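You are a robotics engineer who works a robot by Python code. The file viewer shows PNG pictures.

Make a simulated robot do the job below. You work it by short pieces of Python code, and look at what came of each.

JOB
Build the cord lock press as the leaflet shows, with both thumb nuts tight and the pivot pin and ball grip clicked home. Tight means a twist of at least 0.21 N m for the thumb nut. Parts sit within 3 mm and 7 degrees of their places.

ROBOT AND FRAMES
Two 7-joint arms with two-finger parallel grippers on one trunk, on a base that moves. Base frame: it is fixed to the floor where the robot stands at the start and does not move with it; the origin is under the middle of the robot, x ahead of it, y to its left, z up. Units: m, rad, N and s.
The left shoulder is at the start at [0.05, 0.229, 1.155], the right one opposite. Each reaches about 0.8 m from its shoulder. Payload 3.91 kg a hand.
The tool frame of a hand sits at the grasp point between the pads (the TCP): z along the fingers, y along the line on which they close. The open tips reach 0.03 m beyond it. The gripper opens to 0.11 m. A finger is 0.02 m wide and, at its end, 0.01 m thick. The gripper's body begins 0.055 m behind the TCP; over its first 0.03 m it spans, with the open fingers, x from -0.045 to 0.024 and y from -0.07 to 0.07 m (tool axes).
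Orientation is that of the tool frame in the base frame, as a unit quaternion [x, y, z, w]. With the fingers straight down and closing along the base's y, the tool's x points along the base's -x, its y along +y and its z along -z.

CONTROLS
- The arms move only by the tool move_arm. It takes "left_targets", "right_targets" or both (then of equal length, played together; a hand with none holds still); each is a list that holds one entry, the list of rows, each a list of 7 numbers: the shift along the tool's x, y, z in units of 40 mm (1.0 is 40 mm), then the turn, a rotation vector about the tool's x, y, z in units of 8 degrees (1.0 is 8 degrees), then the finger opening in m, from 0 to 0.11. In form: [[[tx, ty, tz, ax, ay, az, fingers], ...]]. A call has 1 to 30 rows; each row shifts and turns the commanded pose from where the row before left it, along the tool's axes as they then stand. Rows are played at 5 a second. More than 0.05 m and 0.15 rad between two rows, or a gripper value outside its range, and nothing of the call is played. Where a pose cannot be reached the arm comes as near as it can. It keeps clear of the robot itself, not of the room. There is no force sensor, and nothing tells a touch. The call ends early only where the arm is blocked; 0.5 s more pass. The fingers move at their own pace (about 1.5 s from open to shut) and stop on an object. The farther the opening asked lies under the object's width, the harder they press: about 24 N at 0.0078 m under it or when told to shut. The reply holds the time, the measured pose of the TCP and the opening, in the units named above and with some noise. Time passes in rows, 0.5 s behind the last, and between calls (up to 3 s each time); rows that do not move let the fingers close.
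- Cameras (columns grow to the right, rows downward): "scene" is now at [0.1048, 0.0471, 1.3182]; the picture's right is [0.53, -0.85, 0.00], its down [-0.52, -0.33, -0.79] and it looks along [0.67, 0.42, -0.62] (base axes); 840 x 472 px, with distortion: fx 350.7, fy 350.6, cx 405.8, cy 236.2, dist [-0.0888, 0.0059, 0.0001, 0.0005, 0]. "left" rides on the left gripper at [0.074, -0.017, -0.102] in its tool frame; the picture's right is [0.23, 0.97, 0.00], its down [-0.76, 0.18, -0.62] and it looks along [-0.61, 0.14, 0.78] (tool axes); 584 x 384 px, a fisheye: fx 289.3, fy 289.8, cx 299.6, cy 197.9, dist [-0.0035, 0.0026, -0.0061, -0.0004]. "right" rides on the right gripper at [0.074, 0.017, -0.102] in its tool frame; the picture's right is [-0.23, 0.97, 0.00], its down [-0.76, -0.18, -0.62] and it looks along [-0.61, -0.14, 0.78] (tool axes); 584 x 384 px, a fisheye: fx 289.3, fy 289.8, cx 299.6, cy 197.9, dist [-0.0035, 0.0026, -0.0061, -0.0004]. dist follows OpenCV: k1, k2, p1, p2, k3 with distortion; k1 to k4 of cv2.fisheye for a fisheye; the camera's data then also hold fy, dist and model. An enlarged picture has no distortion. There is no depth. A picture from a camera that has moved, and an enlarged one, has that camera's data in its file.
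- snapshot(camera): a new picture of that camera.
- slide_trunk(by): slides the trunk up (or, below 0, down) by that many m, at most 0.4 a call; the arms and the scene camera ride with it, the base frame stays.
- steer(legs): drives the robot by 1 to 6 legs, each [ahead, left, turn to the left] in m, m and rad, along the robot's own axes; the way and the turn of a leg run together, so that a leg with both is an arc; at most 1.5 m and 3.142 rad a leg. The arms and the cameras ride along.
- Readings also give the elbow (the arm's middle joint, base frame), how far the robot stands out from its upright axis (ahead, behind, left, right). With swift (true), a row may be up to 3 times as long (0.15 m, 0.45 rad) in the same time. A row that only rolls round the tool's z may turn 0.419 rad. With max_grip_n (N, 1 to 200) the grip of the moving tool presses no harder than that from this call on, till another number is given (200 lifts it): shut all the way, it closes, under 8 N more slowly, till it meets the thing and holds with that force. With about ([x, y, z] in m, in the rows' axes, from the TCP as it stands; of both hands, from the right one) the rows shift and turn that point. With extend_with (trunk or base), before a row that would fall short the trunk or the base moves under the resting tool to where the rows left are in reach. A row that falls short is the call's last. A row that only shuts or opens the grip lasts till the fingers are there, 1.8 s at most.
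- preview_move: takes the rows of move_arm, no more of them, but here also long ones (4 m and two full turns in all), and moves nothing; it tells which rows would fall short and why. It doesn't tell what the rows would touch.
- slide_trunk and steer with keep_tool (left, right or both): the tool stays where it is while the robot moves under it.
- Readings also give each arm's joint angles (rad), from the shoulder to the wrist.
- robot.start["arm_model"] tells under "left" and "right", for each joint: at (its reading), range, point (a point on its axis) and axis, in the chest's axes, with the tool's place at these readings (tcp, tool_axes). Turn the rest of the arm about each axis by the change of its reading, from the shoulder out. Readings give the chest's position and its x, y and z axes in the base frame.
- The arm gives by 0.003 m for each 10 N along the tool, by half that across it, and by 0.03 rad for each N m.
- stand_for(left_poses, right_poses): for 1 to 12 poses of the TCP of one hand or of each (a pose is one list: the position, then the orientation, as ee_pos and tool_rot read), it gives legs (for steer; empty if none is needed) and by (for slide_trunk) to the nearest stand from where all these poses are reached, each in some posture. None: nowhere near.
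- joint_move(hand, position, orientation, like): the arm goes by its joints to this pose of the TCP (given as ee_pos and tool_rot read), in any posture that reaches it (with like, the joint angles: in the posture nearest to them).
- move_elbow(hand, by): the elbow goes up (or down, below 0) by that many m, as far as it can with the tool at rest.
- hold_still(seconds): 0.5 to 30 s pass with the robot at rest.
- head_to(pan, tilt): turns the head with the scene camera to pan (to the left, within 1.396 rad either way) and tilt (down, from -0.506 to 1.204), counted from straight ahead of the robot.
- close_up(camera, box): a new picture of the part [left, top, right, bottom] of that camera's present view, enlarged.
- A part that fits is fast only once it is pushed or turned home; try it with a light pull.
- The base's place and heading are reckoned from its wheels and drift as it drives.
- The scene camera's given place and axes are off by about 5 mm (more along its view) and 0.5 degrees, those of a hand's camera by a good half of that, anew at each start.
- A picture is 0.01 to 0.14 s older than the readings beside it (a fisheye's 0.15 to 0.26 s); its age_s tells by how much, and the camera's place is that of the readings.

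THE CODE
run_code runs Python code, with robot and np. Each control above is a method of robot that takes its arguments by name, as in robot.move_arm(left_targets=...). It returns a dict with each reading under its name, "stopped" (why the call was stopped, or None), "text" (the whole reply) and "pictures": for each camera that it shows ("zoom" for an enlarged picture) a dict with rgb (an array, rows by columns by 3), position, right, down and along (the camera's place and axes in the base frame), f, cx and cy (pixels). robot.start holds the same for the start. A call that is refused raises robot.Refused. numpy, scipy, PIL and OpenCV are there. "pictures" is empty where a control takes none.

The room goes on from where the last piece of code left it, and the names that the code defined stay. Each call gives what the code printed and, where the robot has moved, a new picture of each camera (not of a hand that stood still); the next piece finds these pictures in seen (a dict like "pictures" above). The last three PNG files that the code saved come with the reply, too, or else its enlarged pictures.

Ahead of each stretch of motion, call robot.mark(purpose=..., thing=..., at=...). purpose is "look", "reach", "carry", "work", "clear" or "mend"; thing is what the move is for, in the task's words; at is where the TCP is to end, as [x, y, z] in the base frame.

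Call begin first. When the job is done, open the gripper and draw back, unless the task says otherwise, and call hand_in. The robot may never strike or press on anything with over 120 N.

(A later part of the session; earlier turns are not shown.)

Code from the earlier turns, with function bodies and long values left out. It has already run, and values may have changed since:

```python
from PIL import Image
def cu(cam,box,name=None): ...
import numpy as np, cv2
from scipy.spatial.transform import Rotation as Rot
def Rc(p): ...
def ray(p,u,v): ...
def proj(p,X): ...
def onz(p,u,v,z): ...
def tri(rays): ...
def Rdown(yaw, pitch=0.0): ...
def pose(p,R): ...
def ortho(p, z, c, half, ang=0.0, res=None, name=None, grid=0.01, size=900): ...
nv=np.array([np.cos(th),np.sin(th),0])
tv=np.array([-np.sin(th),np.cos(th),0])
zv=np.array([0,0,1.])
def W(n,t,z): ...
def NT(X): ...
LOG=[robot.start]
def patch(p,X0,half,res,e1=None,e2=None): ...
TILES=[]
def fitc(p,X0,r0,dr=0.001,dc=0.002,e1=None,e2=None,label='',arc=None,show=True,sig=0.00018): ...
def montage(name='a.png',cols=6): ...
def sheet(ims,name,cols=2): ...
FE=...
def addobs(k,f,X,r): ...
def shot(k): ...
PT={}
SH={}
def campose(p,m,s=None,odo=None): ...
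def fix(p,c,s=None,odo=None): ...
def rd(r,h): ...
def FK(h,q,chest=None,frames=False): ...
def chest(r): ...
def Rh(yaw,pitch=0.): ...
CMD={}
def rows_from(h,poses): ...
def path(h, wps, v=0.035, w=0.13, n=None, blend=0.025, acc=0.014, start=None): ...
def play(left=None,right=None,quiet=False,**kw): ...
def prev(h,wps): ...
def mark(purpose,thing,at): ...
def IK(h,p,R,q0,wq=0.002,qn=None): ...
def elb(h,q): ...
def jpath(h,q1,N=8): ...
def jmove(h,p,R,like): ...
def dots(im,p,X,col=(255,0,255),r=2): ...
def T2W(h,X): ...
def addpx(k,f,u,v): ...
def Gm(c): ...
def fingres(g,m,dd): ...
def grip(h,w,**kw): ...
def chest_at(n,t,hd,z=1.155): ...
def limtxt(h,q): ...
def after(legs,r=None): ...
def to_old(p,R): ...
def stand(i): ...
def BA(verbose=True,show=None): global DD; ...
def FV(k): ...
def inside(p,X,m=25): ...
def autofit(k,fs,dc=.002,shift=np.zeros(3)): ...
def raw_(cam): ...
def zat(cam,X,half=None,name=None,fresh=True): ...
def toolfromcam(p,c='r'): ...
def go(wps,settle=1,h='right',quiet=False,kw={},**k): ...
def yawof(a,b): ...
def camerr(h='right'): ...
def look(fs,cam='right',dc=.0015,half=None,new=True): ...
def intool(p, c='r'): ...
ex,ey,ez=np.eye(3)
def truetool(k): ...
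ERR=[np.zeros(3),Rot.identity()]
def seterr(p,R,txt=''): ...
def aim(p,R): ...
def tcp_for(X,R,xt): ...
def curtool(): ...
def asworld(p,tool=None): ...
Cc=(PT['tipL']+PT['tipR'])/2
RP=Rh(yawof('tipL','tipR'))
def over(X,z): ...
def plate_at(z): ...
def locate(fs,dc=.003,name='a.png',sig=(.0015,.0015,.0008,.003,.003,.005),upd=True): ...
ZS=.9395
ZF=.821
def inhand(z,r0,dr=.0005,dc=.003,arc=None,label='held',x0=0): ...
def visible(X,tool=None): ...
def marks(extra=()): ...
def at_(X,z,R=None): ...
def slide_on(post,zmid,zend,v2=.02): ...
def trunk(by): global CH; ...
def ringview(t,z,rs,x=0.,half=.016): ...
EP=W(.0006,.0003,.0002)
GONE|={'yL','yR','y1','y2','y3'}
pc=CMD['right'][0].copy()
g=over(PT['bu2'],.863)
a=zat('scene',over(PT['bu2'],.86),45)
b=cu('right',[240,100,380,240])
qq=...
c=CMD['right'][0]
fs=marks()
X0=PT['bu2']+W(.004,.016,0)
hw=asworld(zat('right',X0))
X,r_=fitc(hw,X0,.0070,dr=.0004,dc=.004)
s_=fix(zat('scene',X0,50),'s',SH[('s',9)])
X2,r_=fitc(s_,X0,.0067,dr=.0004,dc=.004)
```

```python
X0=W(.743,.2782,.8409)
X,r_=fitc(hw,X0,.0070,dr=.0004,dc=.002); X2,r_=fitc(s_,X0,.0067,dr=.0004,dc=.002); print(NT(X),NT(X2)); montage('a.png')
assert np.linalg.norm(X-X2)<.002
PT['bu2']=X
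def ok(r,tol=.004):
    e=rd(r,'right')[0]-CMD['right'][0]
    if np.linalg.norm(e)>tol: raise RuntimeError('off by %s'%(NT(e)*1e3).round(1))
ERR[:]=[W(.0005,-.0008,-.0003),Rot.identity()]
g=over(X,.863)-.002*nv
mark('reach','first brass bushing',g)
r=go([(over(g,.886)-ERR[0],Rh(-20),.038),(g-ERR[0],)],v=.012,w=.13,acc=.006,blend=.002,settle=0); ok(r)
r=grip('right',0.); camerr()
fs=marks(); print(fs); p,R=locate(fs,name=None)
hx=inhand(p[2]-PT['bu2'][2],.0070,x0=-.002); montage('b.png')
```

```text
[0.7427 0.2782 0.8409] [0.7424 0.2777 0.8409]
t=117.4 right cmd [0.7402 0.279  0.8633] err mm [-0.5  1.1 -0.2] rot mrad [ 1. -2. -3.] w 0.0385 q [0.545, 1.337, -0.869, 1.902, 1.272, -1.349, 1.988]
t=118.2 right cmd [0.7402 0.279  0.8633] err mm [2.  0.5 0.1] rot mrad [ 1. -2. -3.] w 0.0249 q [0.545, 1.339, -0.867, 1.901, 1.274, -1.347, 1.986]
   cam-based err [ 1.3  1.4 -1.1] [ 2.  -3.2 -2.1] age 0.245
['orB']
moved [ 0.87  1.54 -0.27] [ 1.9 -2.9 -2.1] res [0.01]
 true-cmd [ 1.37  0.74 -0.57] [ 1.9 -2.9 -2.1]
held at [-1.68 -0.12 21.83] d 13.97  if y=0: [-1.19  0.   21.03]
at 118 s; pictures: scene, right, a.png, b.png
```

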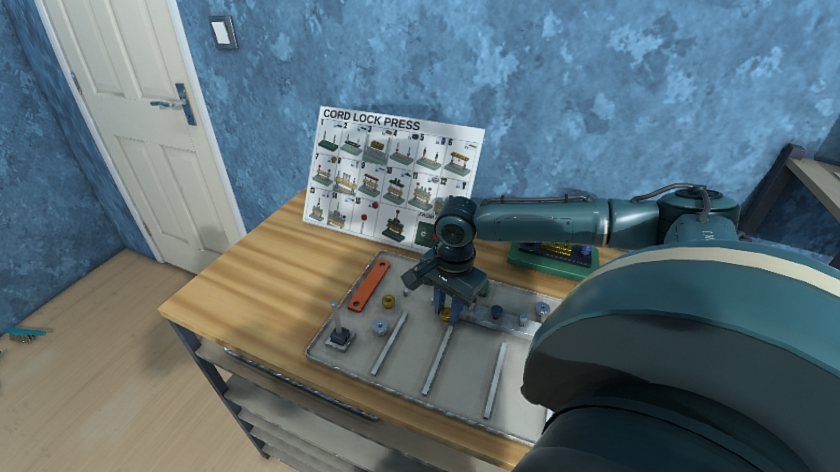

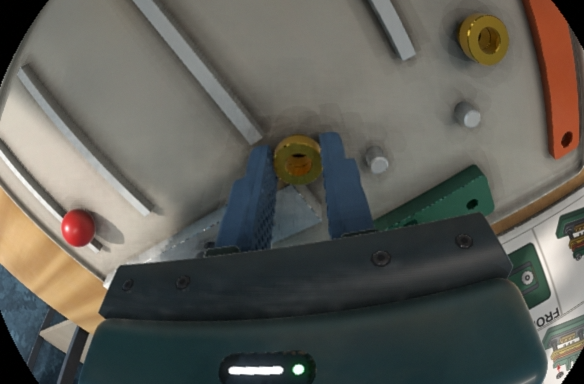

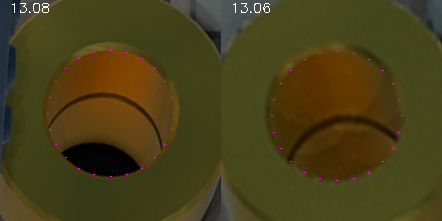

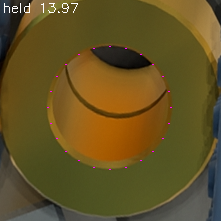

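```python
def path(h,wps,v=.04,w=.14,acc=.010,blend=.02,start=None,n=None):
    # wps: (pos,Rot,opening,speed limit on the way to it); corners rounded, speed ramps by acc a row
    P=[list(start or CMD[h])+[v]]
    for q in wps:
        q=list(q)+[None]*(4-len(q)); P.append([np.array(q[0],float) if q[0] is not None else P[-1][0],q[1] if q[1] is not None else P[-1][1],q[2] if q[2] is not None else P[-1][2],q[3] or v])
    L=[max(np.linalg.norm(b[0]-a[0]),(a[1].inv()*b[1]).magnitude()*v/w,1e-6) for a,b in zip(P,P[1:])]; S=np.r_[0,np.cumsum(L)]
    def seg(i,u):
        a,b=P[i],P[i+1]; return a[0]+u*(b[0]-a[0]),a[1]*Rot.from_rotvec(u*(a[1].inv()*b[1]).as_rotvec())
    def at(s):
        i=min(np.searchsorted(S,s,'right')-1,len(L)-1); wd=P[i+1][2]
        for j in range(1,len(L)):
            b=min(blend,L[j-1]/2,L[j]/2)
            if abs(s-S[j])<b:
                u=(s-S[j]+b)/(2*b); A=seg(j-1,1-b*(1-u)/L[j-1]); B=seg(j,b*u/L[j])
                return A[0]+u*(B[0]-A[0]),A[1]*Rot.from_rotvec(u*(A[1].inv()*B[1]).as_rotvec()),wd
        return seg(i,(s-S[i])/L[i])+(wd,)
    M=1500; s=np.linspace(0,S[-1],M+1); ds=s[1]; vm=np.array([P[min(np.searchsorted(S,x,'right'),len(L))][3] for x in s]); vm[0]=min(vm[0],acc*.5); vm[-1]=min(vm[-1],acc*.15)
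    for i in range(M): vm[i+1]=min(vm[i+1],np.sqrt(vm[i]**2+2*acc*ds))
    for i in range(M,0,-1): vm[i-1]=min(vm[i-1],np.sqrt(vm[i]**2+2*acc*ds))
    T=np.r_[0,np.cumsum(2*ds/(vm[1:]+vm[:-1]))]; N=int(np.ceil(T[-1]-1e-6))
    return [at(min(x,S[-1])) for x in np.interp(np.arange(1,N+1)/N*T[-1],T,s)]
GONE.add('bu2')
hold=np.array([-.0015,0,.0415]); post=PT['tipR']; EA=W(.0003,-.0013,-.0006); RA=Rot.from_rotvec(W(0,.002,-.0035))
ERR[:]=[EA.copy(),RA]
mark('carry','first brass bushing, onto the right post',over(post,.945))
c=CMD['right'][0]
r=go([(c+.085*zv,),(at_(post,.992)[0]+W(-.04,.025,0),Rh(80)),at_(post,.99),at_(post,ZS+.004)+(None,.012)],v=.04,w=.145,acc=.010,blend=.015,settle=1); camerr()
fs=marks(); print(fs)
p,R=locate(fs,name='a.png')
hx=inhand(.0215,.0070,arc=(-180,0),x0=-.0015); TILES.clear()
print('bush - post',NT(p+R.apply(hold)-over(post,ZS))*1e3)
sheet([zat('scene',over(post,.94),30)['rgb'],cu('right',[250,100,350,200])['rgb']],'b.png')
```

```text
t=123.3 right cmd [1.0063 0.0373 0.9856] err mm [ 1.1 -0.2  0.7] rot mrad [ 2. -4. -2.] w 0.0249 q [0.684, 1.672, -0.908, 0.96, 1.763, -1.429, -1.148]
   cam-based err [ 1.  -1.  -1.4] [ 2.6 -2.1 -2.8] age 0.254
['nut2', 'pu1', 'pu2', 'pu3', 'tipR']
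moved [ 1.08  0.32 -0.21] [ 1.8 -4.   1.4] res [0.02 0.17 0.08 0.12 0.06]
 true-cmd [ 1.38 -0.98 -0.81] [ 1.8 -2.  -2.1]
held at [-1.07  0.01 21.5 ] d 13.17  if y=0: [-1.12  0.   21.57]
bush - post [1.2416 0.3975 3.7884]
at 123 s; pictures: scene, right, a.png, b.png
```

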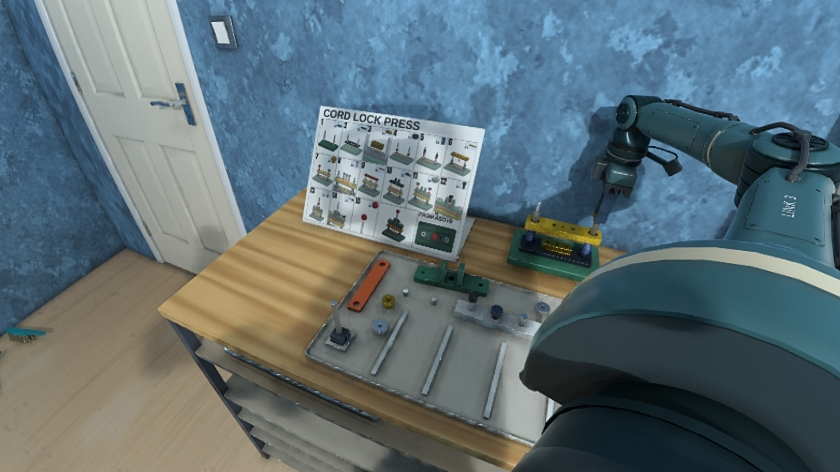

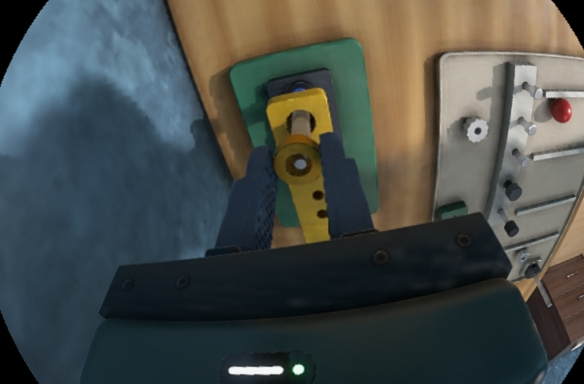

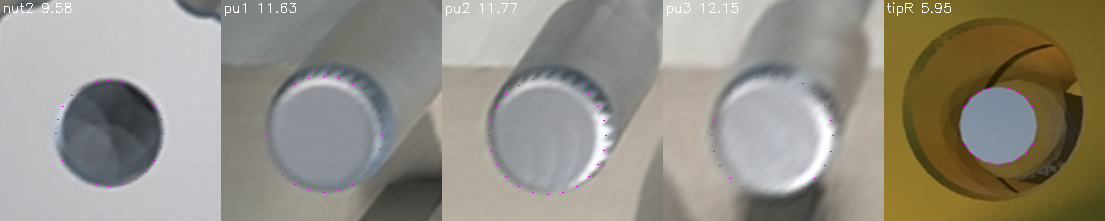

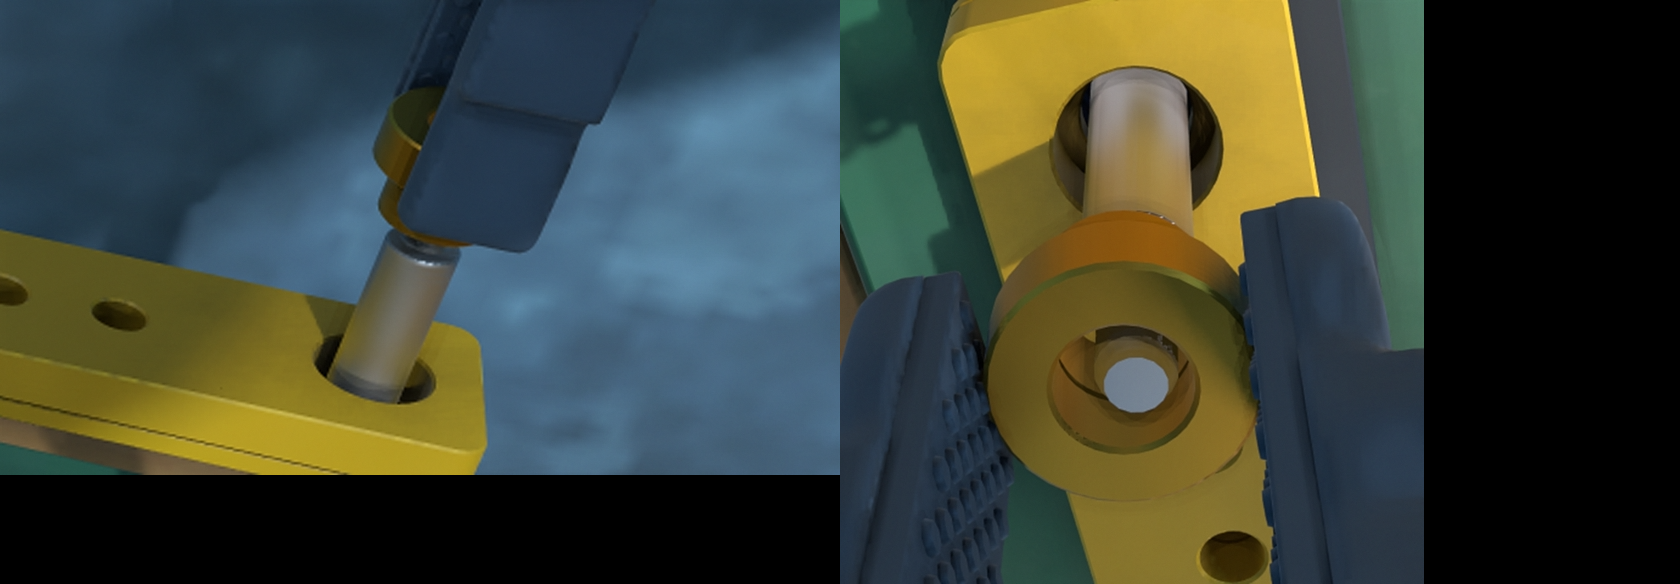

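```python
def slide_on(post,zmid,zend,v2=.02):
    z0=(curtool()[0]+curtool()[1].apply(hold))[2]
    r=go([at_(post,z0-.002),at_(post,zmid)],v=.004,acc=.004,blend=.001,settle=0)
    e=(rd(r,'right')[0]-CMD['right'][0])[2]
    if e>.0035: raise RuntimeError('blocked %.4f'%e)
    if zend is not None: r=go([at_(post,zend)],v=v2,acc=.008,settle=0)
    return r
hold=np.array([-.0012,0,.0415]); ERR[:]=[W(.0012,-.0011,-.0007),Rot.from_rotvec(W(.001,0,-.003))]
r=slide_on(post,.934,.9027,v2=.010); camerr()
sheet([zat('scene',over(post,.92),30)['rgb'],cu('right',[250,100,350,200])['rgb']],'b.png')
```

```text
t=124.3 right cmd [1.0054 0.0374 0.9762] err mm [0.7 0.7 1. ] rot mrad [1. 6. 0.] w 0.0249 q [0.677, 1.658, -0.918, 0.948, 1.77, -1.421, -1.15]
t=125.4 right cmd [1.0054 0.0374 0.9449] err mm [ 0.8 -1.8  1.5] rot mrad [1. 3. 0.] w 0.0249 q [0.641, 1.63, -0.976, 0.93, 1.813, -1.337, -1.164]
   cam-based err [ 1.6 -0.1 -0.6] [ 1.2  2.7 -0.6] age 0.258
at 125 s; pictures: scene, right, b.png
```

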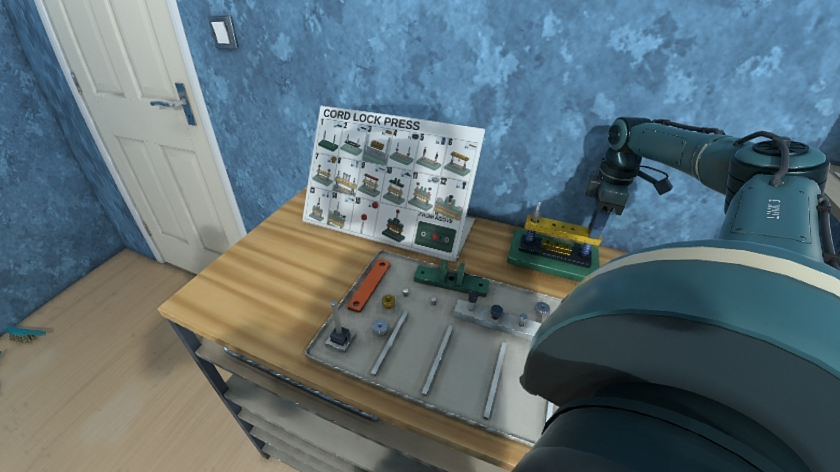

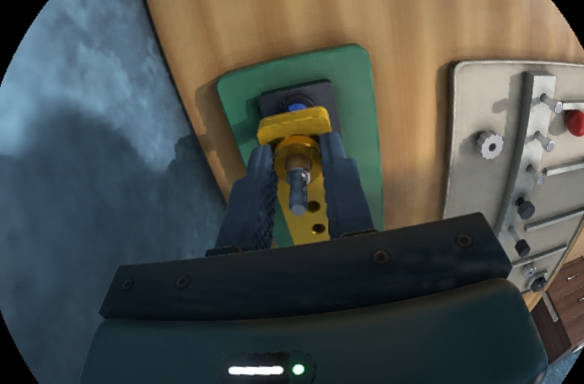

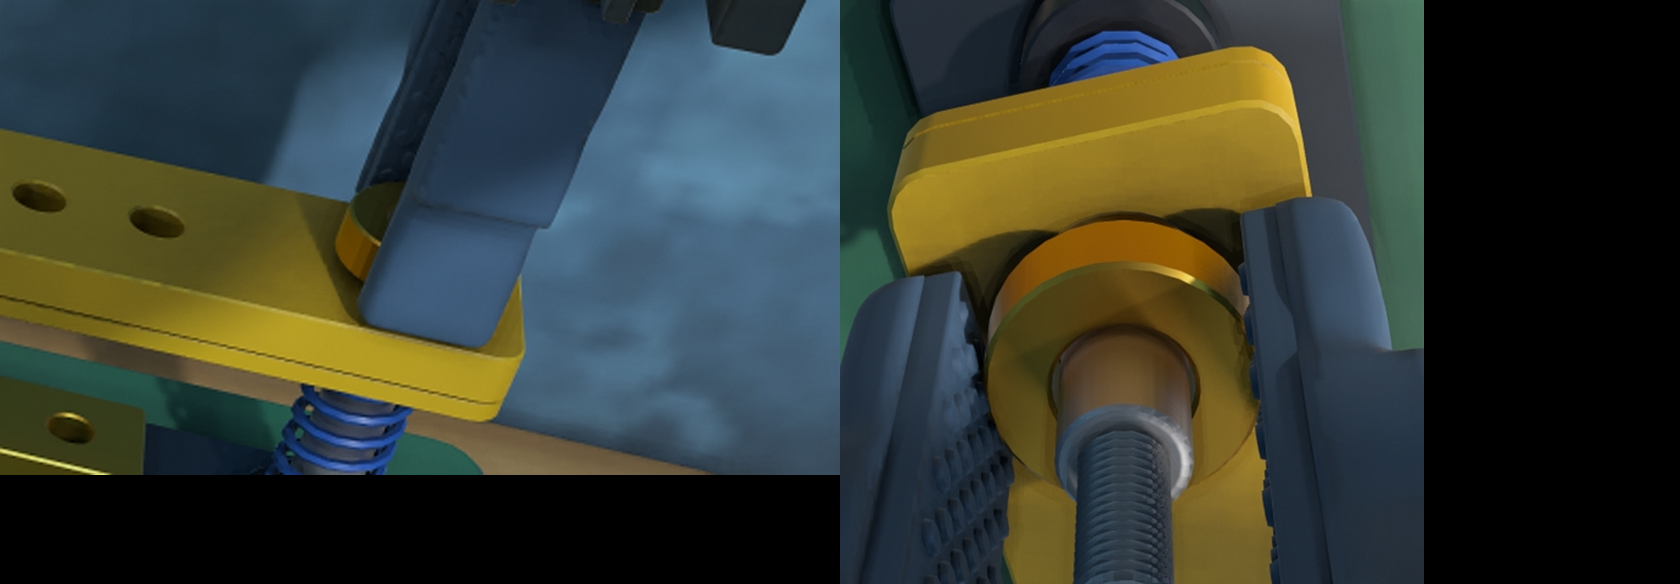

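```python
mark('clear','first brass bushing',over(post,.97))
r=grip('right',.040)
a=zat('scene',over(post,.92),30)
pc=CMD['right'][0].copy(); g=over(PT['bu1'],.863)
mark('reach','second brass bushing',g)
EP=W(.0008,.0002,0); ERR[:]=[EP,Rot.identity()]
r=go([(pc+W(0,.035,.018),),(W(.92,.13,.97),),(g+.075*zv-EP,Rh(90)),(g+.035*zv-EP,None,None,.022),(g-EP,None,None,.012)],v=.042,acc=.011,blend=.015,settle=0); ok(r)
r=grip('right',0.); camerr(); GONE.add('bu1')
fs=marks(); print(fs); p,R=locate(fs,name=None)
hx=inhand(p[2]-PT['bu1'][2],.0070); montage('b.png')
assert abs(hx[1])<.0008 and LOG[-1]['right_width']>.023
LV2=asworld(cu('right',[400,130,584,300]))
hold=np.array([hx[0]+.0002,0,hx[2]+.020]); post=PT['tipL']; EA=W(.0008,-.0013,-.0006)
ERR[:]=[EA.copy(),RA]
mark('carry','second brass bushing, onto the left post',over(post,.945))
c=CMD['right'][0]
r=go([(c+.085*zv,),(at_(post,.995)[0]+W(-.07,.045,0),RP),at_(post,.99),at_(post,ZS+.004)+(None,.012)],v=.04,acc=.010,blend=.015,settle=1); camerr()
fs=marks(); print(fs)
p,R=locate(fs,name=None)
hx=inhand(hx[2],.0070,arc=(-180,0),x0=hx[0]); TILES.clear()
print('bush - post',NT(p+R.apply(hold)-over(post,ZS))*1e3)
sheet([zat('scene',over(post,.94),30)['rgb'],cu('right',[250,100,350,200])['rgb'],a['rgb'],LV2['rgb']],'a.png')
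```

```text
t=126.0 right cmd [1.0054 0.0374 0.9449] err mm [ 0.9 -1.9  1.6] rot mrad [1. 3. 0.] w 0.04 q [0.641, 1.63, -0.976, 0.93, 1.813, -1.337, -1.164]
t=130.3 right cmd [0.7293 0.3955 0.863 ] err mm [ 2.  -0.5  1.7] rot mrad [-3.  3. -0.] w 0.04 q [0.808, 0.951, -0.934, 1.599, 1.159, -1.56, 0.061]
t=130.8 right cmd [0.7293 0.3955 0.863 ] err mm [ 2.  -0.6  1.6] rot mrad [-3.  3. -0.] w 0.0252 q [0.808, 0.951, -0.934, 1.599, 1.159, -1.56, 0.061]
   cam-based err [ 1.7 -1.3  0.3] [-1.1  3.6 -0.5] age 0.234
['brL', 'nut1']
moved [ 1.41 -0.94  0.59] [-1.   2.9  0. ] res [0.07 0.04]
 true-cmd [ 2.21 -0.74  0.59] [-1.   2.9  0. ]
held at [-1.15  0.48 22.76] d 14.02  if y=0: [-3.23  0.   26.18]
t=135.0 right cmd [1.0062 0.1619 0.9869] err mm [1.4 0.1 0.6] rot mrad [-3. -1. -2.] w 0.0249 q [0.967, 1.342, -0.757, 0.897, 1.328, -1.66, -0.96]
   cam-based err [ 1.  -1.6 -0.8] [-1.3  0.5 -0.6] age 0.259
['brR', 'nut2', 'pu1', 'pu2', 'tipL']
moved [0.15 0.95 3.26] [-1.4  0.7  3.3] res [0.46 0.89 0.12 0.23 0.29]
 true-cmd [ 0.95 -0.35  2.66] [-1.4  2.7 -0.2]
held at [-0.99  0.12 22.76] d 13.64  if y=0: [-1.49  0.   23.59]
bush - post [0.1113 0.8896 7.2604]
at 135 s; pictures: scene, right, b.png, a.png
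```

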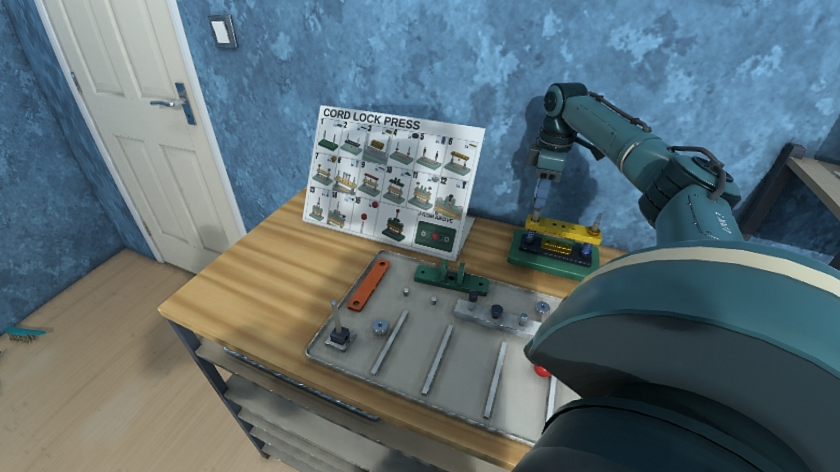

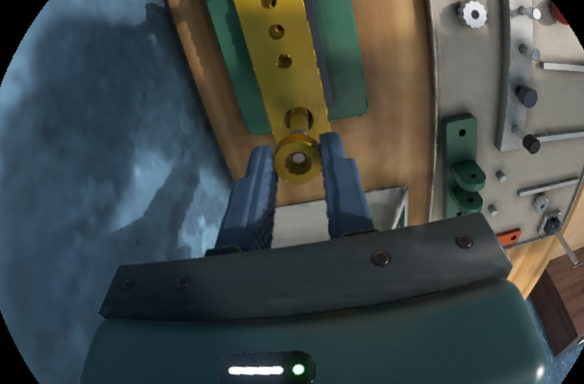

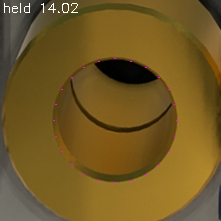

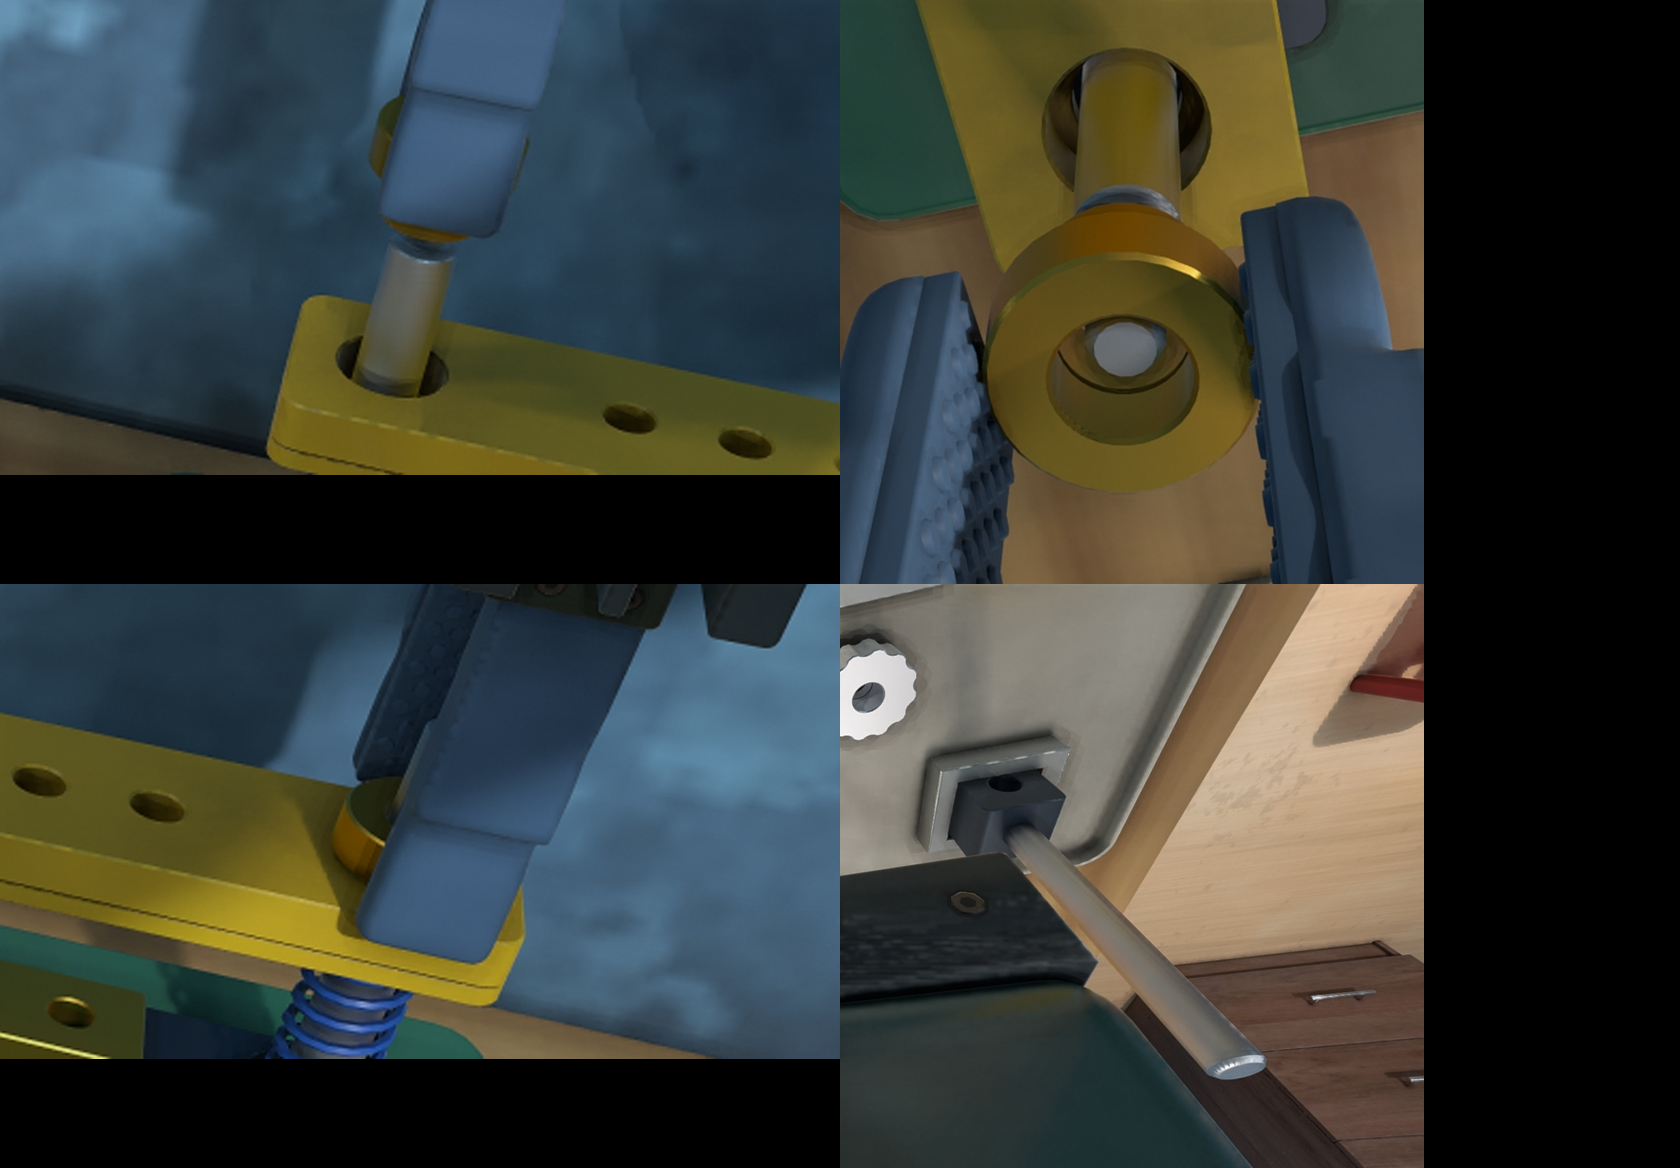

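```python
def sideview(X,half=.03,res=.0001,lines=(),zs=()):
    s_=fix(zat('scene',X,30),'s',SH[('s',9)]); d=X-s_['position']; d[2]=0; d/=np.linalg.norm(d); e1=np.cross(d,zv)
    im,N,_,_=patch(s_,X,half,res,e1,-zv); im=im.copy()
    for l in lines: cv2.line(im,(int(round(N+l/res)),0),(int(round(N+l/res)),2*N),(255,0,255),1)
    for z in zs: v=int(round(N-(z-X[2])/res)); cv2.line(im,(0,v),(30,v),(255,255,0),1)
    return im
Image.fromarray(sideview(over(post,.945),.035,.00007,(-.0125,-.006,.006,.0125),(.93,.94,.95,.96))).save('a.png')
p,R=locate(fs,name='b.png',upd=False)
```

```text
moved [-0.   -0.58  1.13] [-0.4 -0.4 -0.2] res [0.04 0.17 0.21 0.12 0.12]
at 135 s; pictures: a.png, b.png
```

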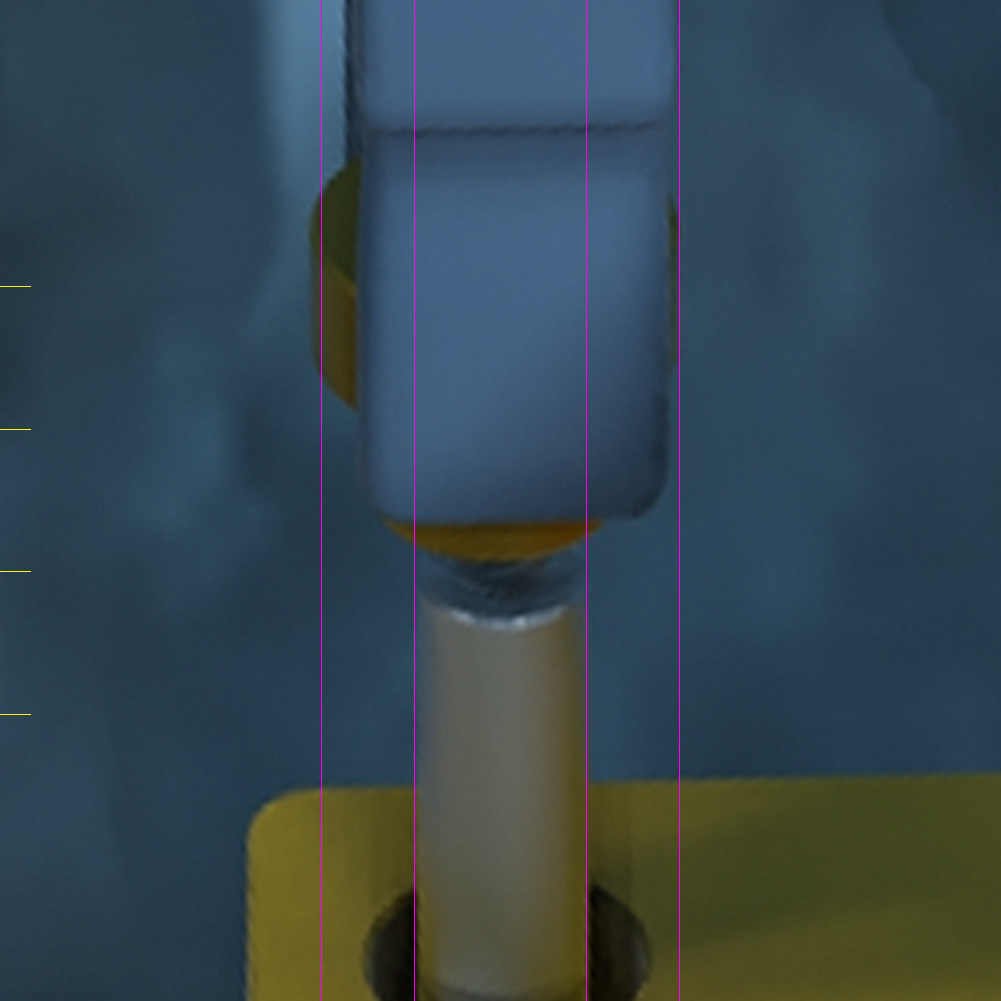

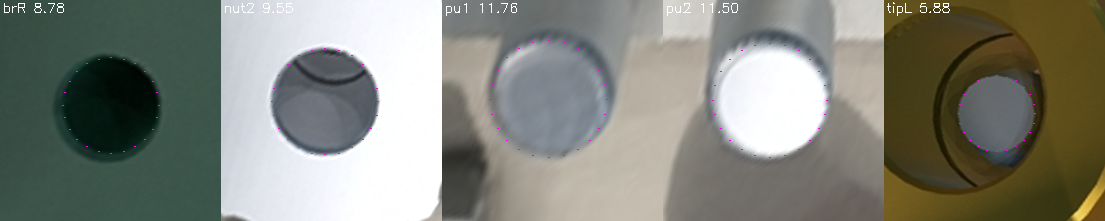

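```python
ERR[:]=[W(.0009,-.0010,-.0006),Rot.from_rotvec(W(0,.002,-.002))]
r=slide_on(post,.934,.9027,v2=.010)
mark('clear','second brass bushing',over(post,.97))
r=grip('right',.040); camerr()
fs=marks(); print(fs); p,R=locate(fs,name=None)
hw=asworld(cu('right',[230,0,340,110])); Xs=np.array([fitc(hw,over(Cc,.913)+d*tv,.005,dr=.0003,dc=.002,sig=.00012)[0] for d in (.02,0)]); montage('b.png'); print(NT(Xs-Cc))
sheet([zat('scene',over(Cc,.90),55)['rgb'],zat('scene',PT['pu2']-.015*zv+.04*tv,55)['rgb']],'a.png')
```

```text
t=136.0 right cmd [1.0061 0.1616 0.9774] err mm [1.1 0.4 1.3] rot mrad [-3. -1. -0.] w 0.0249 q [0.942, 1.34, -0.759, 0.895, 1.339, -1.639, -0.96]
t=137.2 right cmd [1.0061 0.1616 0.9461] err mm [ 0.6 -0.   1.2] rot mrad [-3. -1. -0.] w 0.0249 q [0.866, 1.326, -0.766, 0.88, 1.374, -1.557, -0.962]
t=137.8 right cmd [1.0061 0.1616 0.9461] err mm [ 0.6 -0.   1.1] rot mrad [-3. -1. -0.] w 0.0401 q [0.866, 1.326, -0.766, 0.88, 1.374, -1.557, -0.962]
   cam-based err [ 0.7 -0.3  0. ] [-2.1  2.1 -0.1] age 0.247
['brR', 'nut2', 'pu1', 'pu2', 'tipL']
moved [ 0.19  0.77 -0.08] [-1.9 -0.6  2.2] res [0.03 0.04 0.09 0.12 0.02]
 true-cmd [ 1.09 -0.23 -0.68] [-1.9  1.4  0.2]
[[-0.      0.0197 -0.0502]
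 [-0.0001 -0.0002 -0.0502]]
at 138 s; pictures: scene, right, b.png, a.png
```

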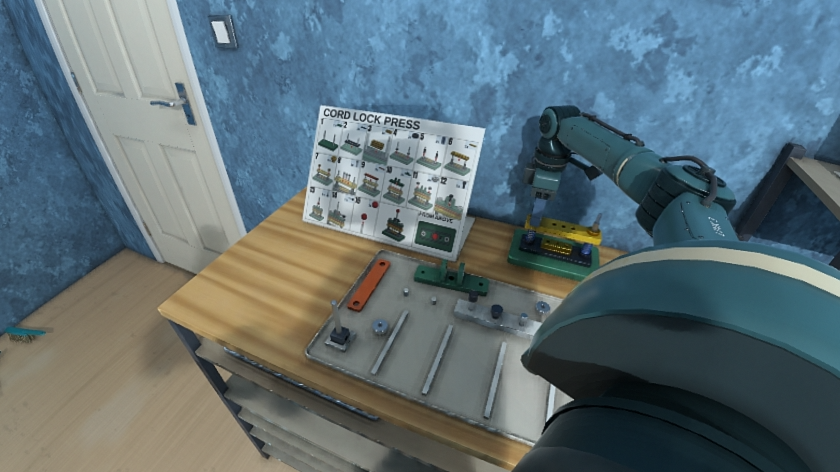

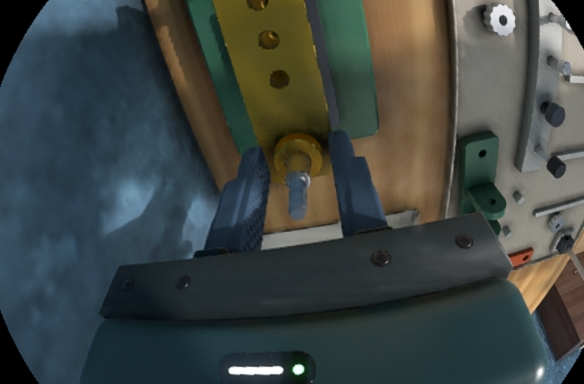

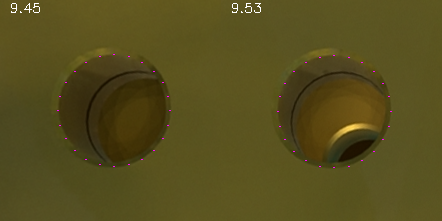

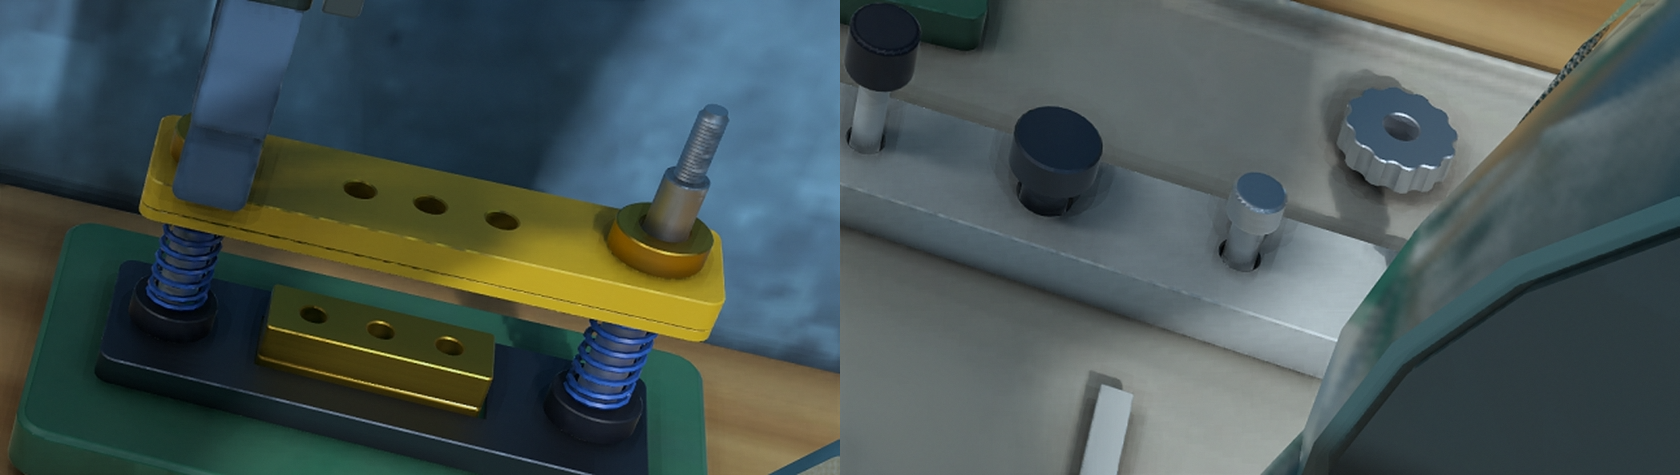

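```python
for f,d in (('h1',W(0,.0197,0)),('h2',W(-.0001,-.0003,0)),('h3',W(-.0002,-.0203,0))): PT[f]=over(Cc,.913)+d; FE[f]=(.0048,.913)
def pickpin(f,exit_,name):
    g=over(PT[f],PT[f][2]+.0215); mark('reach',name,g); ERR[:]=[EP.copy(),Rot.identity()]
    r=go(exit_+[(g+.06*zv-EP,Rh(90),.028),(g+.03*zv-EP,None,None,.02),(g-EP,None,None,.011)],v=.042,acc=.011,blend=.015,settle=0); ok(r)
    r=play(right=[(CMD['right'][0],CMD['right'][1],0.)]*2); camerr(); GONE.add(f)
    fs=marks(); print(fs)
    p,R=locate(fs,name=None) if fs else curtool()
    return inhand(p[2]-PT[f][2],.0057,dr=.0003),p
pc=CMD['right'][0].copy(); EP=W(.0008,.0002,-.0002)
hx,p=pickpin('pu1',[(pc+W(0,-.035,.018),),(W(.92,.13,.965),)],'first punch'); montage('a.png')
Image.fromarray(cu('right',[245,85,345,185])['rgb']).save('b.png')
```

```text
t=141.0 right cmd [0.7676 0.1437 0.8845] err mm [0.8 0.1 1.8] rot mrad [-2. -1. -2.] w 0.0279 q [0.483, 1.866, -1.11, 2.059, 1.531, -0.918, -0.169]
t=141.9 right cmd [0.7676 0.1437 0.8845] err mm [0.7 0.1 1.8] rot mrad [-2. -1. -2.] w 0.0117 q [0.483, 1.866, -1.11, 2.059, 1.531, -0.918, -0.169]
   cam-based err [ 0.9 -1.2  0.6] [-1.   2.2 -0.8] age 0.255
['nut2', 'pu2']
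moved [-0.08 -0.52  0.98] [-1.2  1.9 -1.3] res [0.18 0.14]
 true-cmd [ 0.72 -0.32  0.78] [-1.2  1.9 -1.3]
held at [ 0.3  -0.15 22.48] d 11.73  if y=0: [ 0.91  0.   21.46]
at 142 s; pictures: scene, right, a.png, b.png
```

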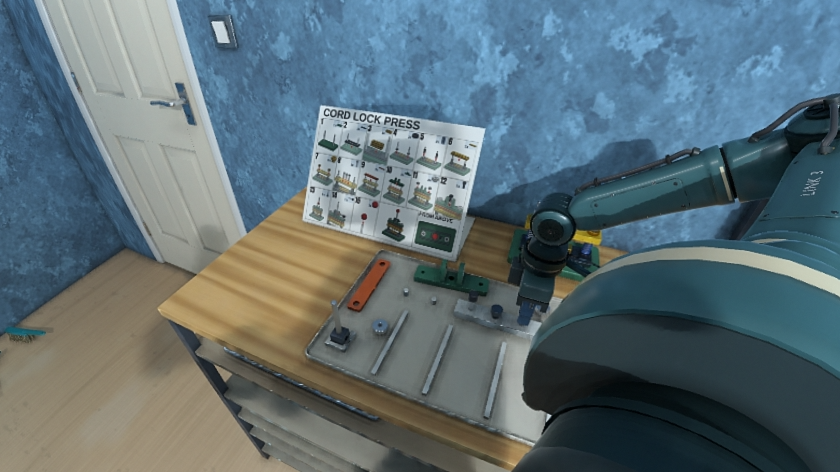

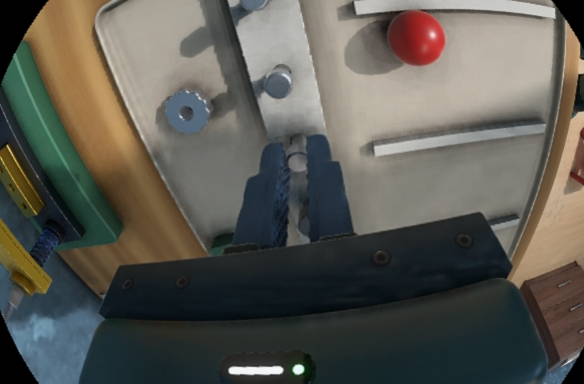

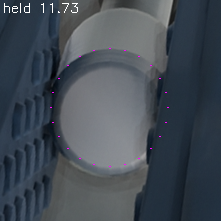

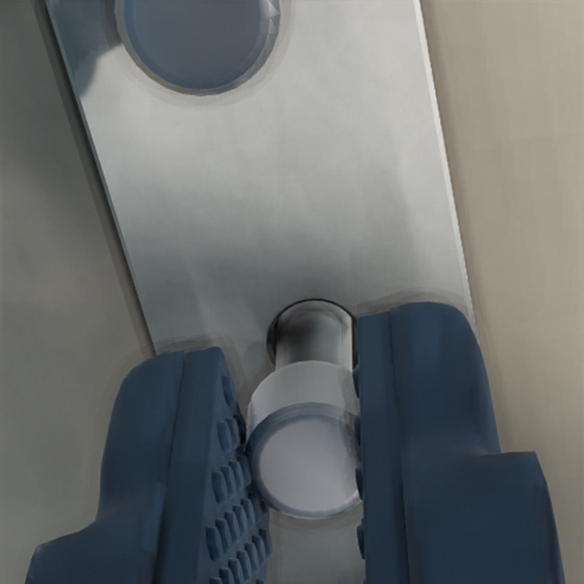

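```python
hold=np.array([0.0,0,p[2]-ZF]); print(hold); H=PT['h1']; EA=W(.0009,-.0009,-.0006); RA=Rot.from_rotvec(W(0,.001,-.002))
def hoverpin(H,name):
    ERR[:]=[EA.copy(),RA]; c=CMD['right'][0]
    mark('carry',name,over(H,.945))
    r=go([(c+.05*zv,),(at_(H,.935)[0]+W(-.05,0,0),RP),at_(H,.932),at_(H,.9155)+(None,.008)],v=.04,acc=.010,blend=.012,settle=2); camerr()
    fs=[f for f in marks() if np.linalg.norm(PT[f]-H)>.005 and not(f[0]=='h' and (PT[f]-H)@tv>0)]; print(fs)
    p,R=locate(fs,name='c.png'); print('tip - hole',NT(p+R.apply(hold)-H)*1e3)
    hw=asworld(cu('right',[250,80,350,180])); im,N,_,_=patch(hw,H,.012,.00004,R.apply(ey),-R.apply(ex)); im=im.copy()
    cv2.circle(im,(N,N),int(.0043/.00004),(255,0,255),1); cv2.drawMarker(im,(N,N),(255,0,255),0,20,1)
    sheet([sideview(H+.008*zv,.015,.00005,(-.004,.004),(.913,.918,.923)),im,hw['rgb']],'a.png',3); return p,R
p,R=hoverpin(H,'first punch, into the left hole')
```

```text
[0.     0.     0.0642]
t=145.0 right cmd [1.0059 0.1201 0.9803] err mm [ 1.1 -1.6  2.4] rot mrad [-2. -0. -0.] w 0.0117 q [0.702, 1.442, -0.579, 0.939, 1.415, -1.614, -1.007]
   cam-based err [ 2.  -2.4  0.2] [-3.9  2.7  1.2] age 0.261
['brR', 'nut2', 'pu2', 'pu3', 'h2', 'h3']
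moved [ 0.45 -1.36  0.92] [-2.5  2.5  1.7] res [0.22 0.11 0.02 0.19 0.13 0.06]
 true-cmd [ 1.35 -2.26  0.32] [-2.5  3.5 -0.3]
tip - hole [ 0.2898 -1.5204  3.4184]
at 145 s; pictures: scene, right, c.png, a.png
```

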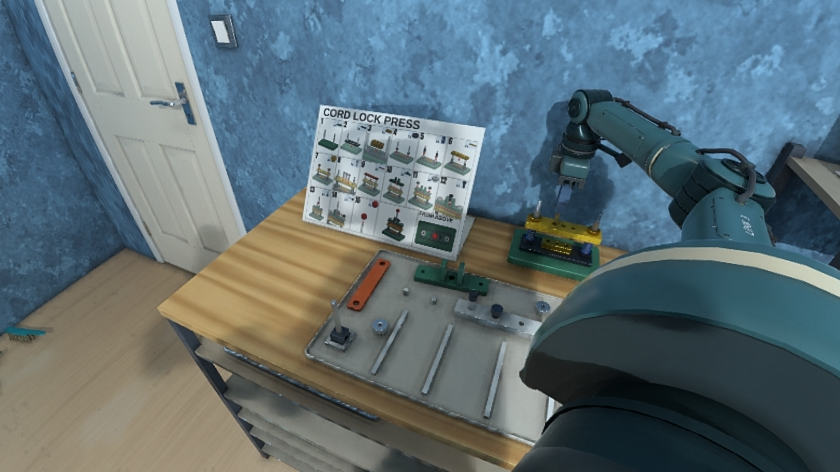

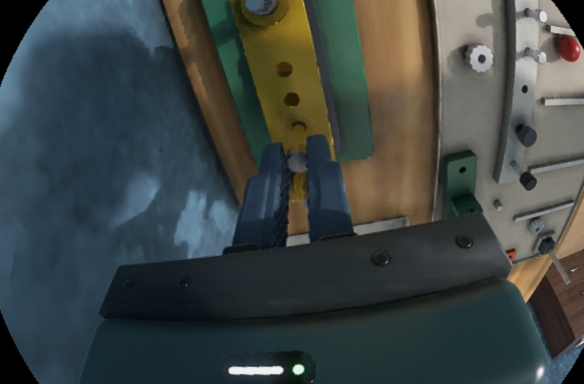

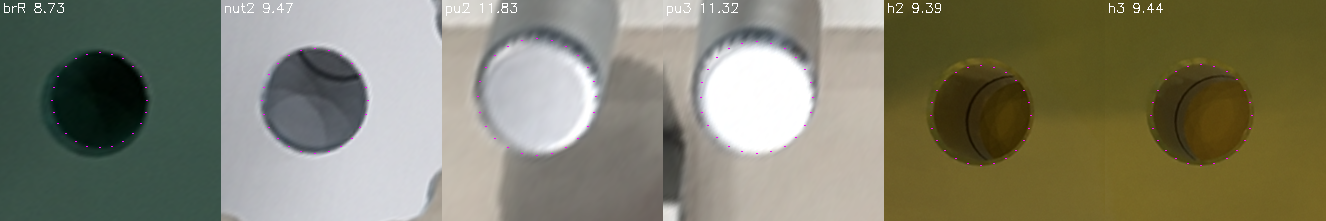

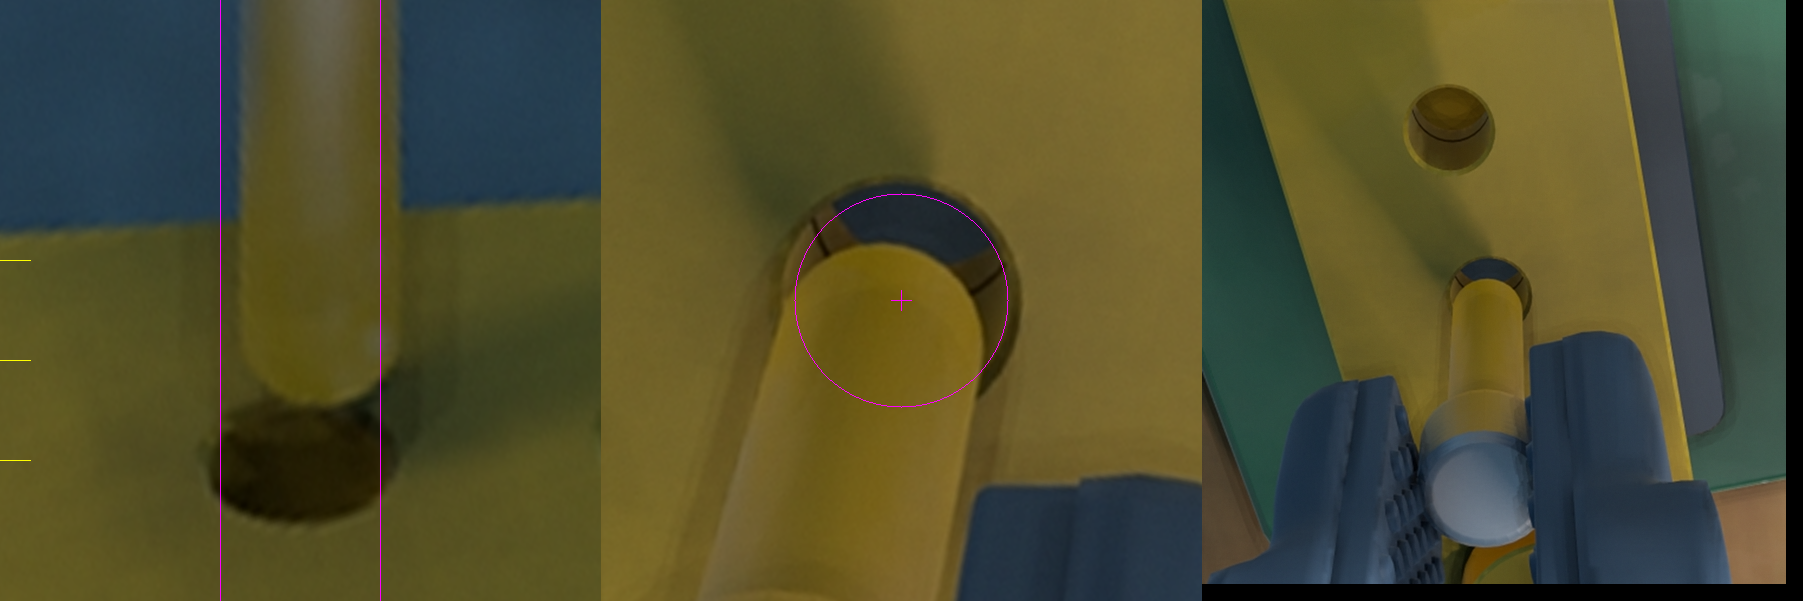

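```python
hold=np.array([-.0006,0,.0628]); ERR[:]=[W(.0012,-.0020,.0001),Rot.from_rotvec(W(-.0015,.0025,-.001))]
r=slide_on(H,.9085,.8835,v2=.010); camerr()
sheet([zat('scene',over(Cc,.90),45)['rgb'],cu('right',[250,80,350,180])['rgb']],'a.png')
```

```text
t=146.0 right cmd [1.0056 0.1206 0.9712] err mm [ 1.1 -0.1  0.8] rot mrad [-3.  1.  1.] w 0.0117 q [0.679, 1.436, -0.585, 0.939, 1.428, -1.588, -1.004]
t=147.1 right cmd [1.0056 0.1206 0.9462] err mm [ 1.6 -1.3  1.7] rot mrad [-3.  1.  1.] w 0.0117 q [0.627, 1.421, -0.597, 0.925, 1.452, -1.527, -1.007]
   cam-based err [ 1.  -1.7 -0.3] [-3.3  3.4  0.2] age 0.231
at 147 s; pictures: scene, right, a.png
```

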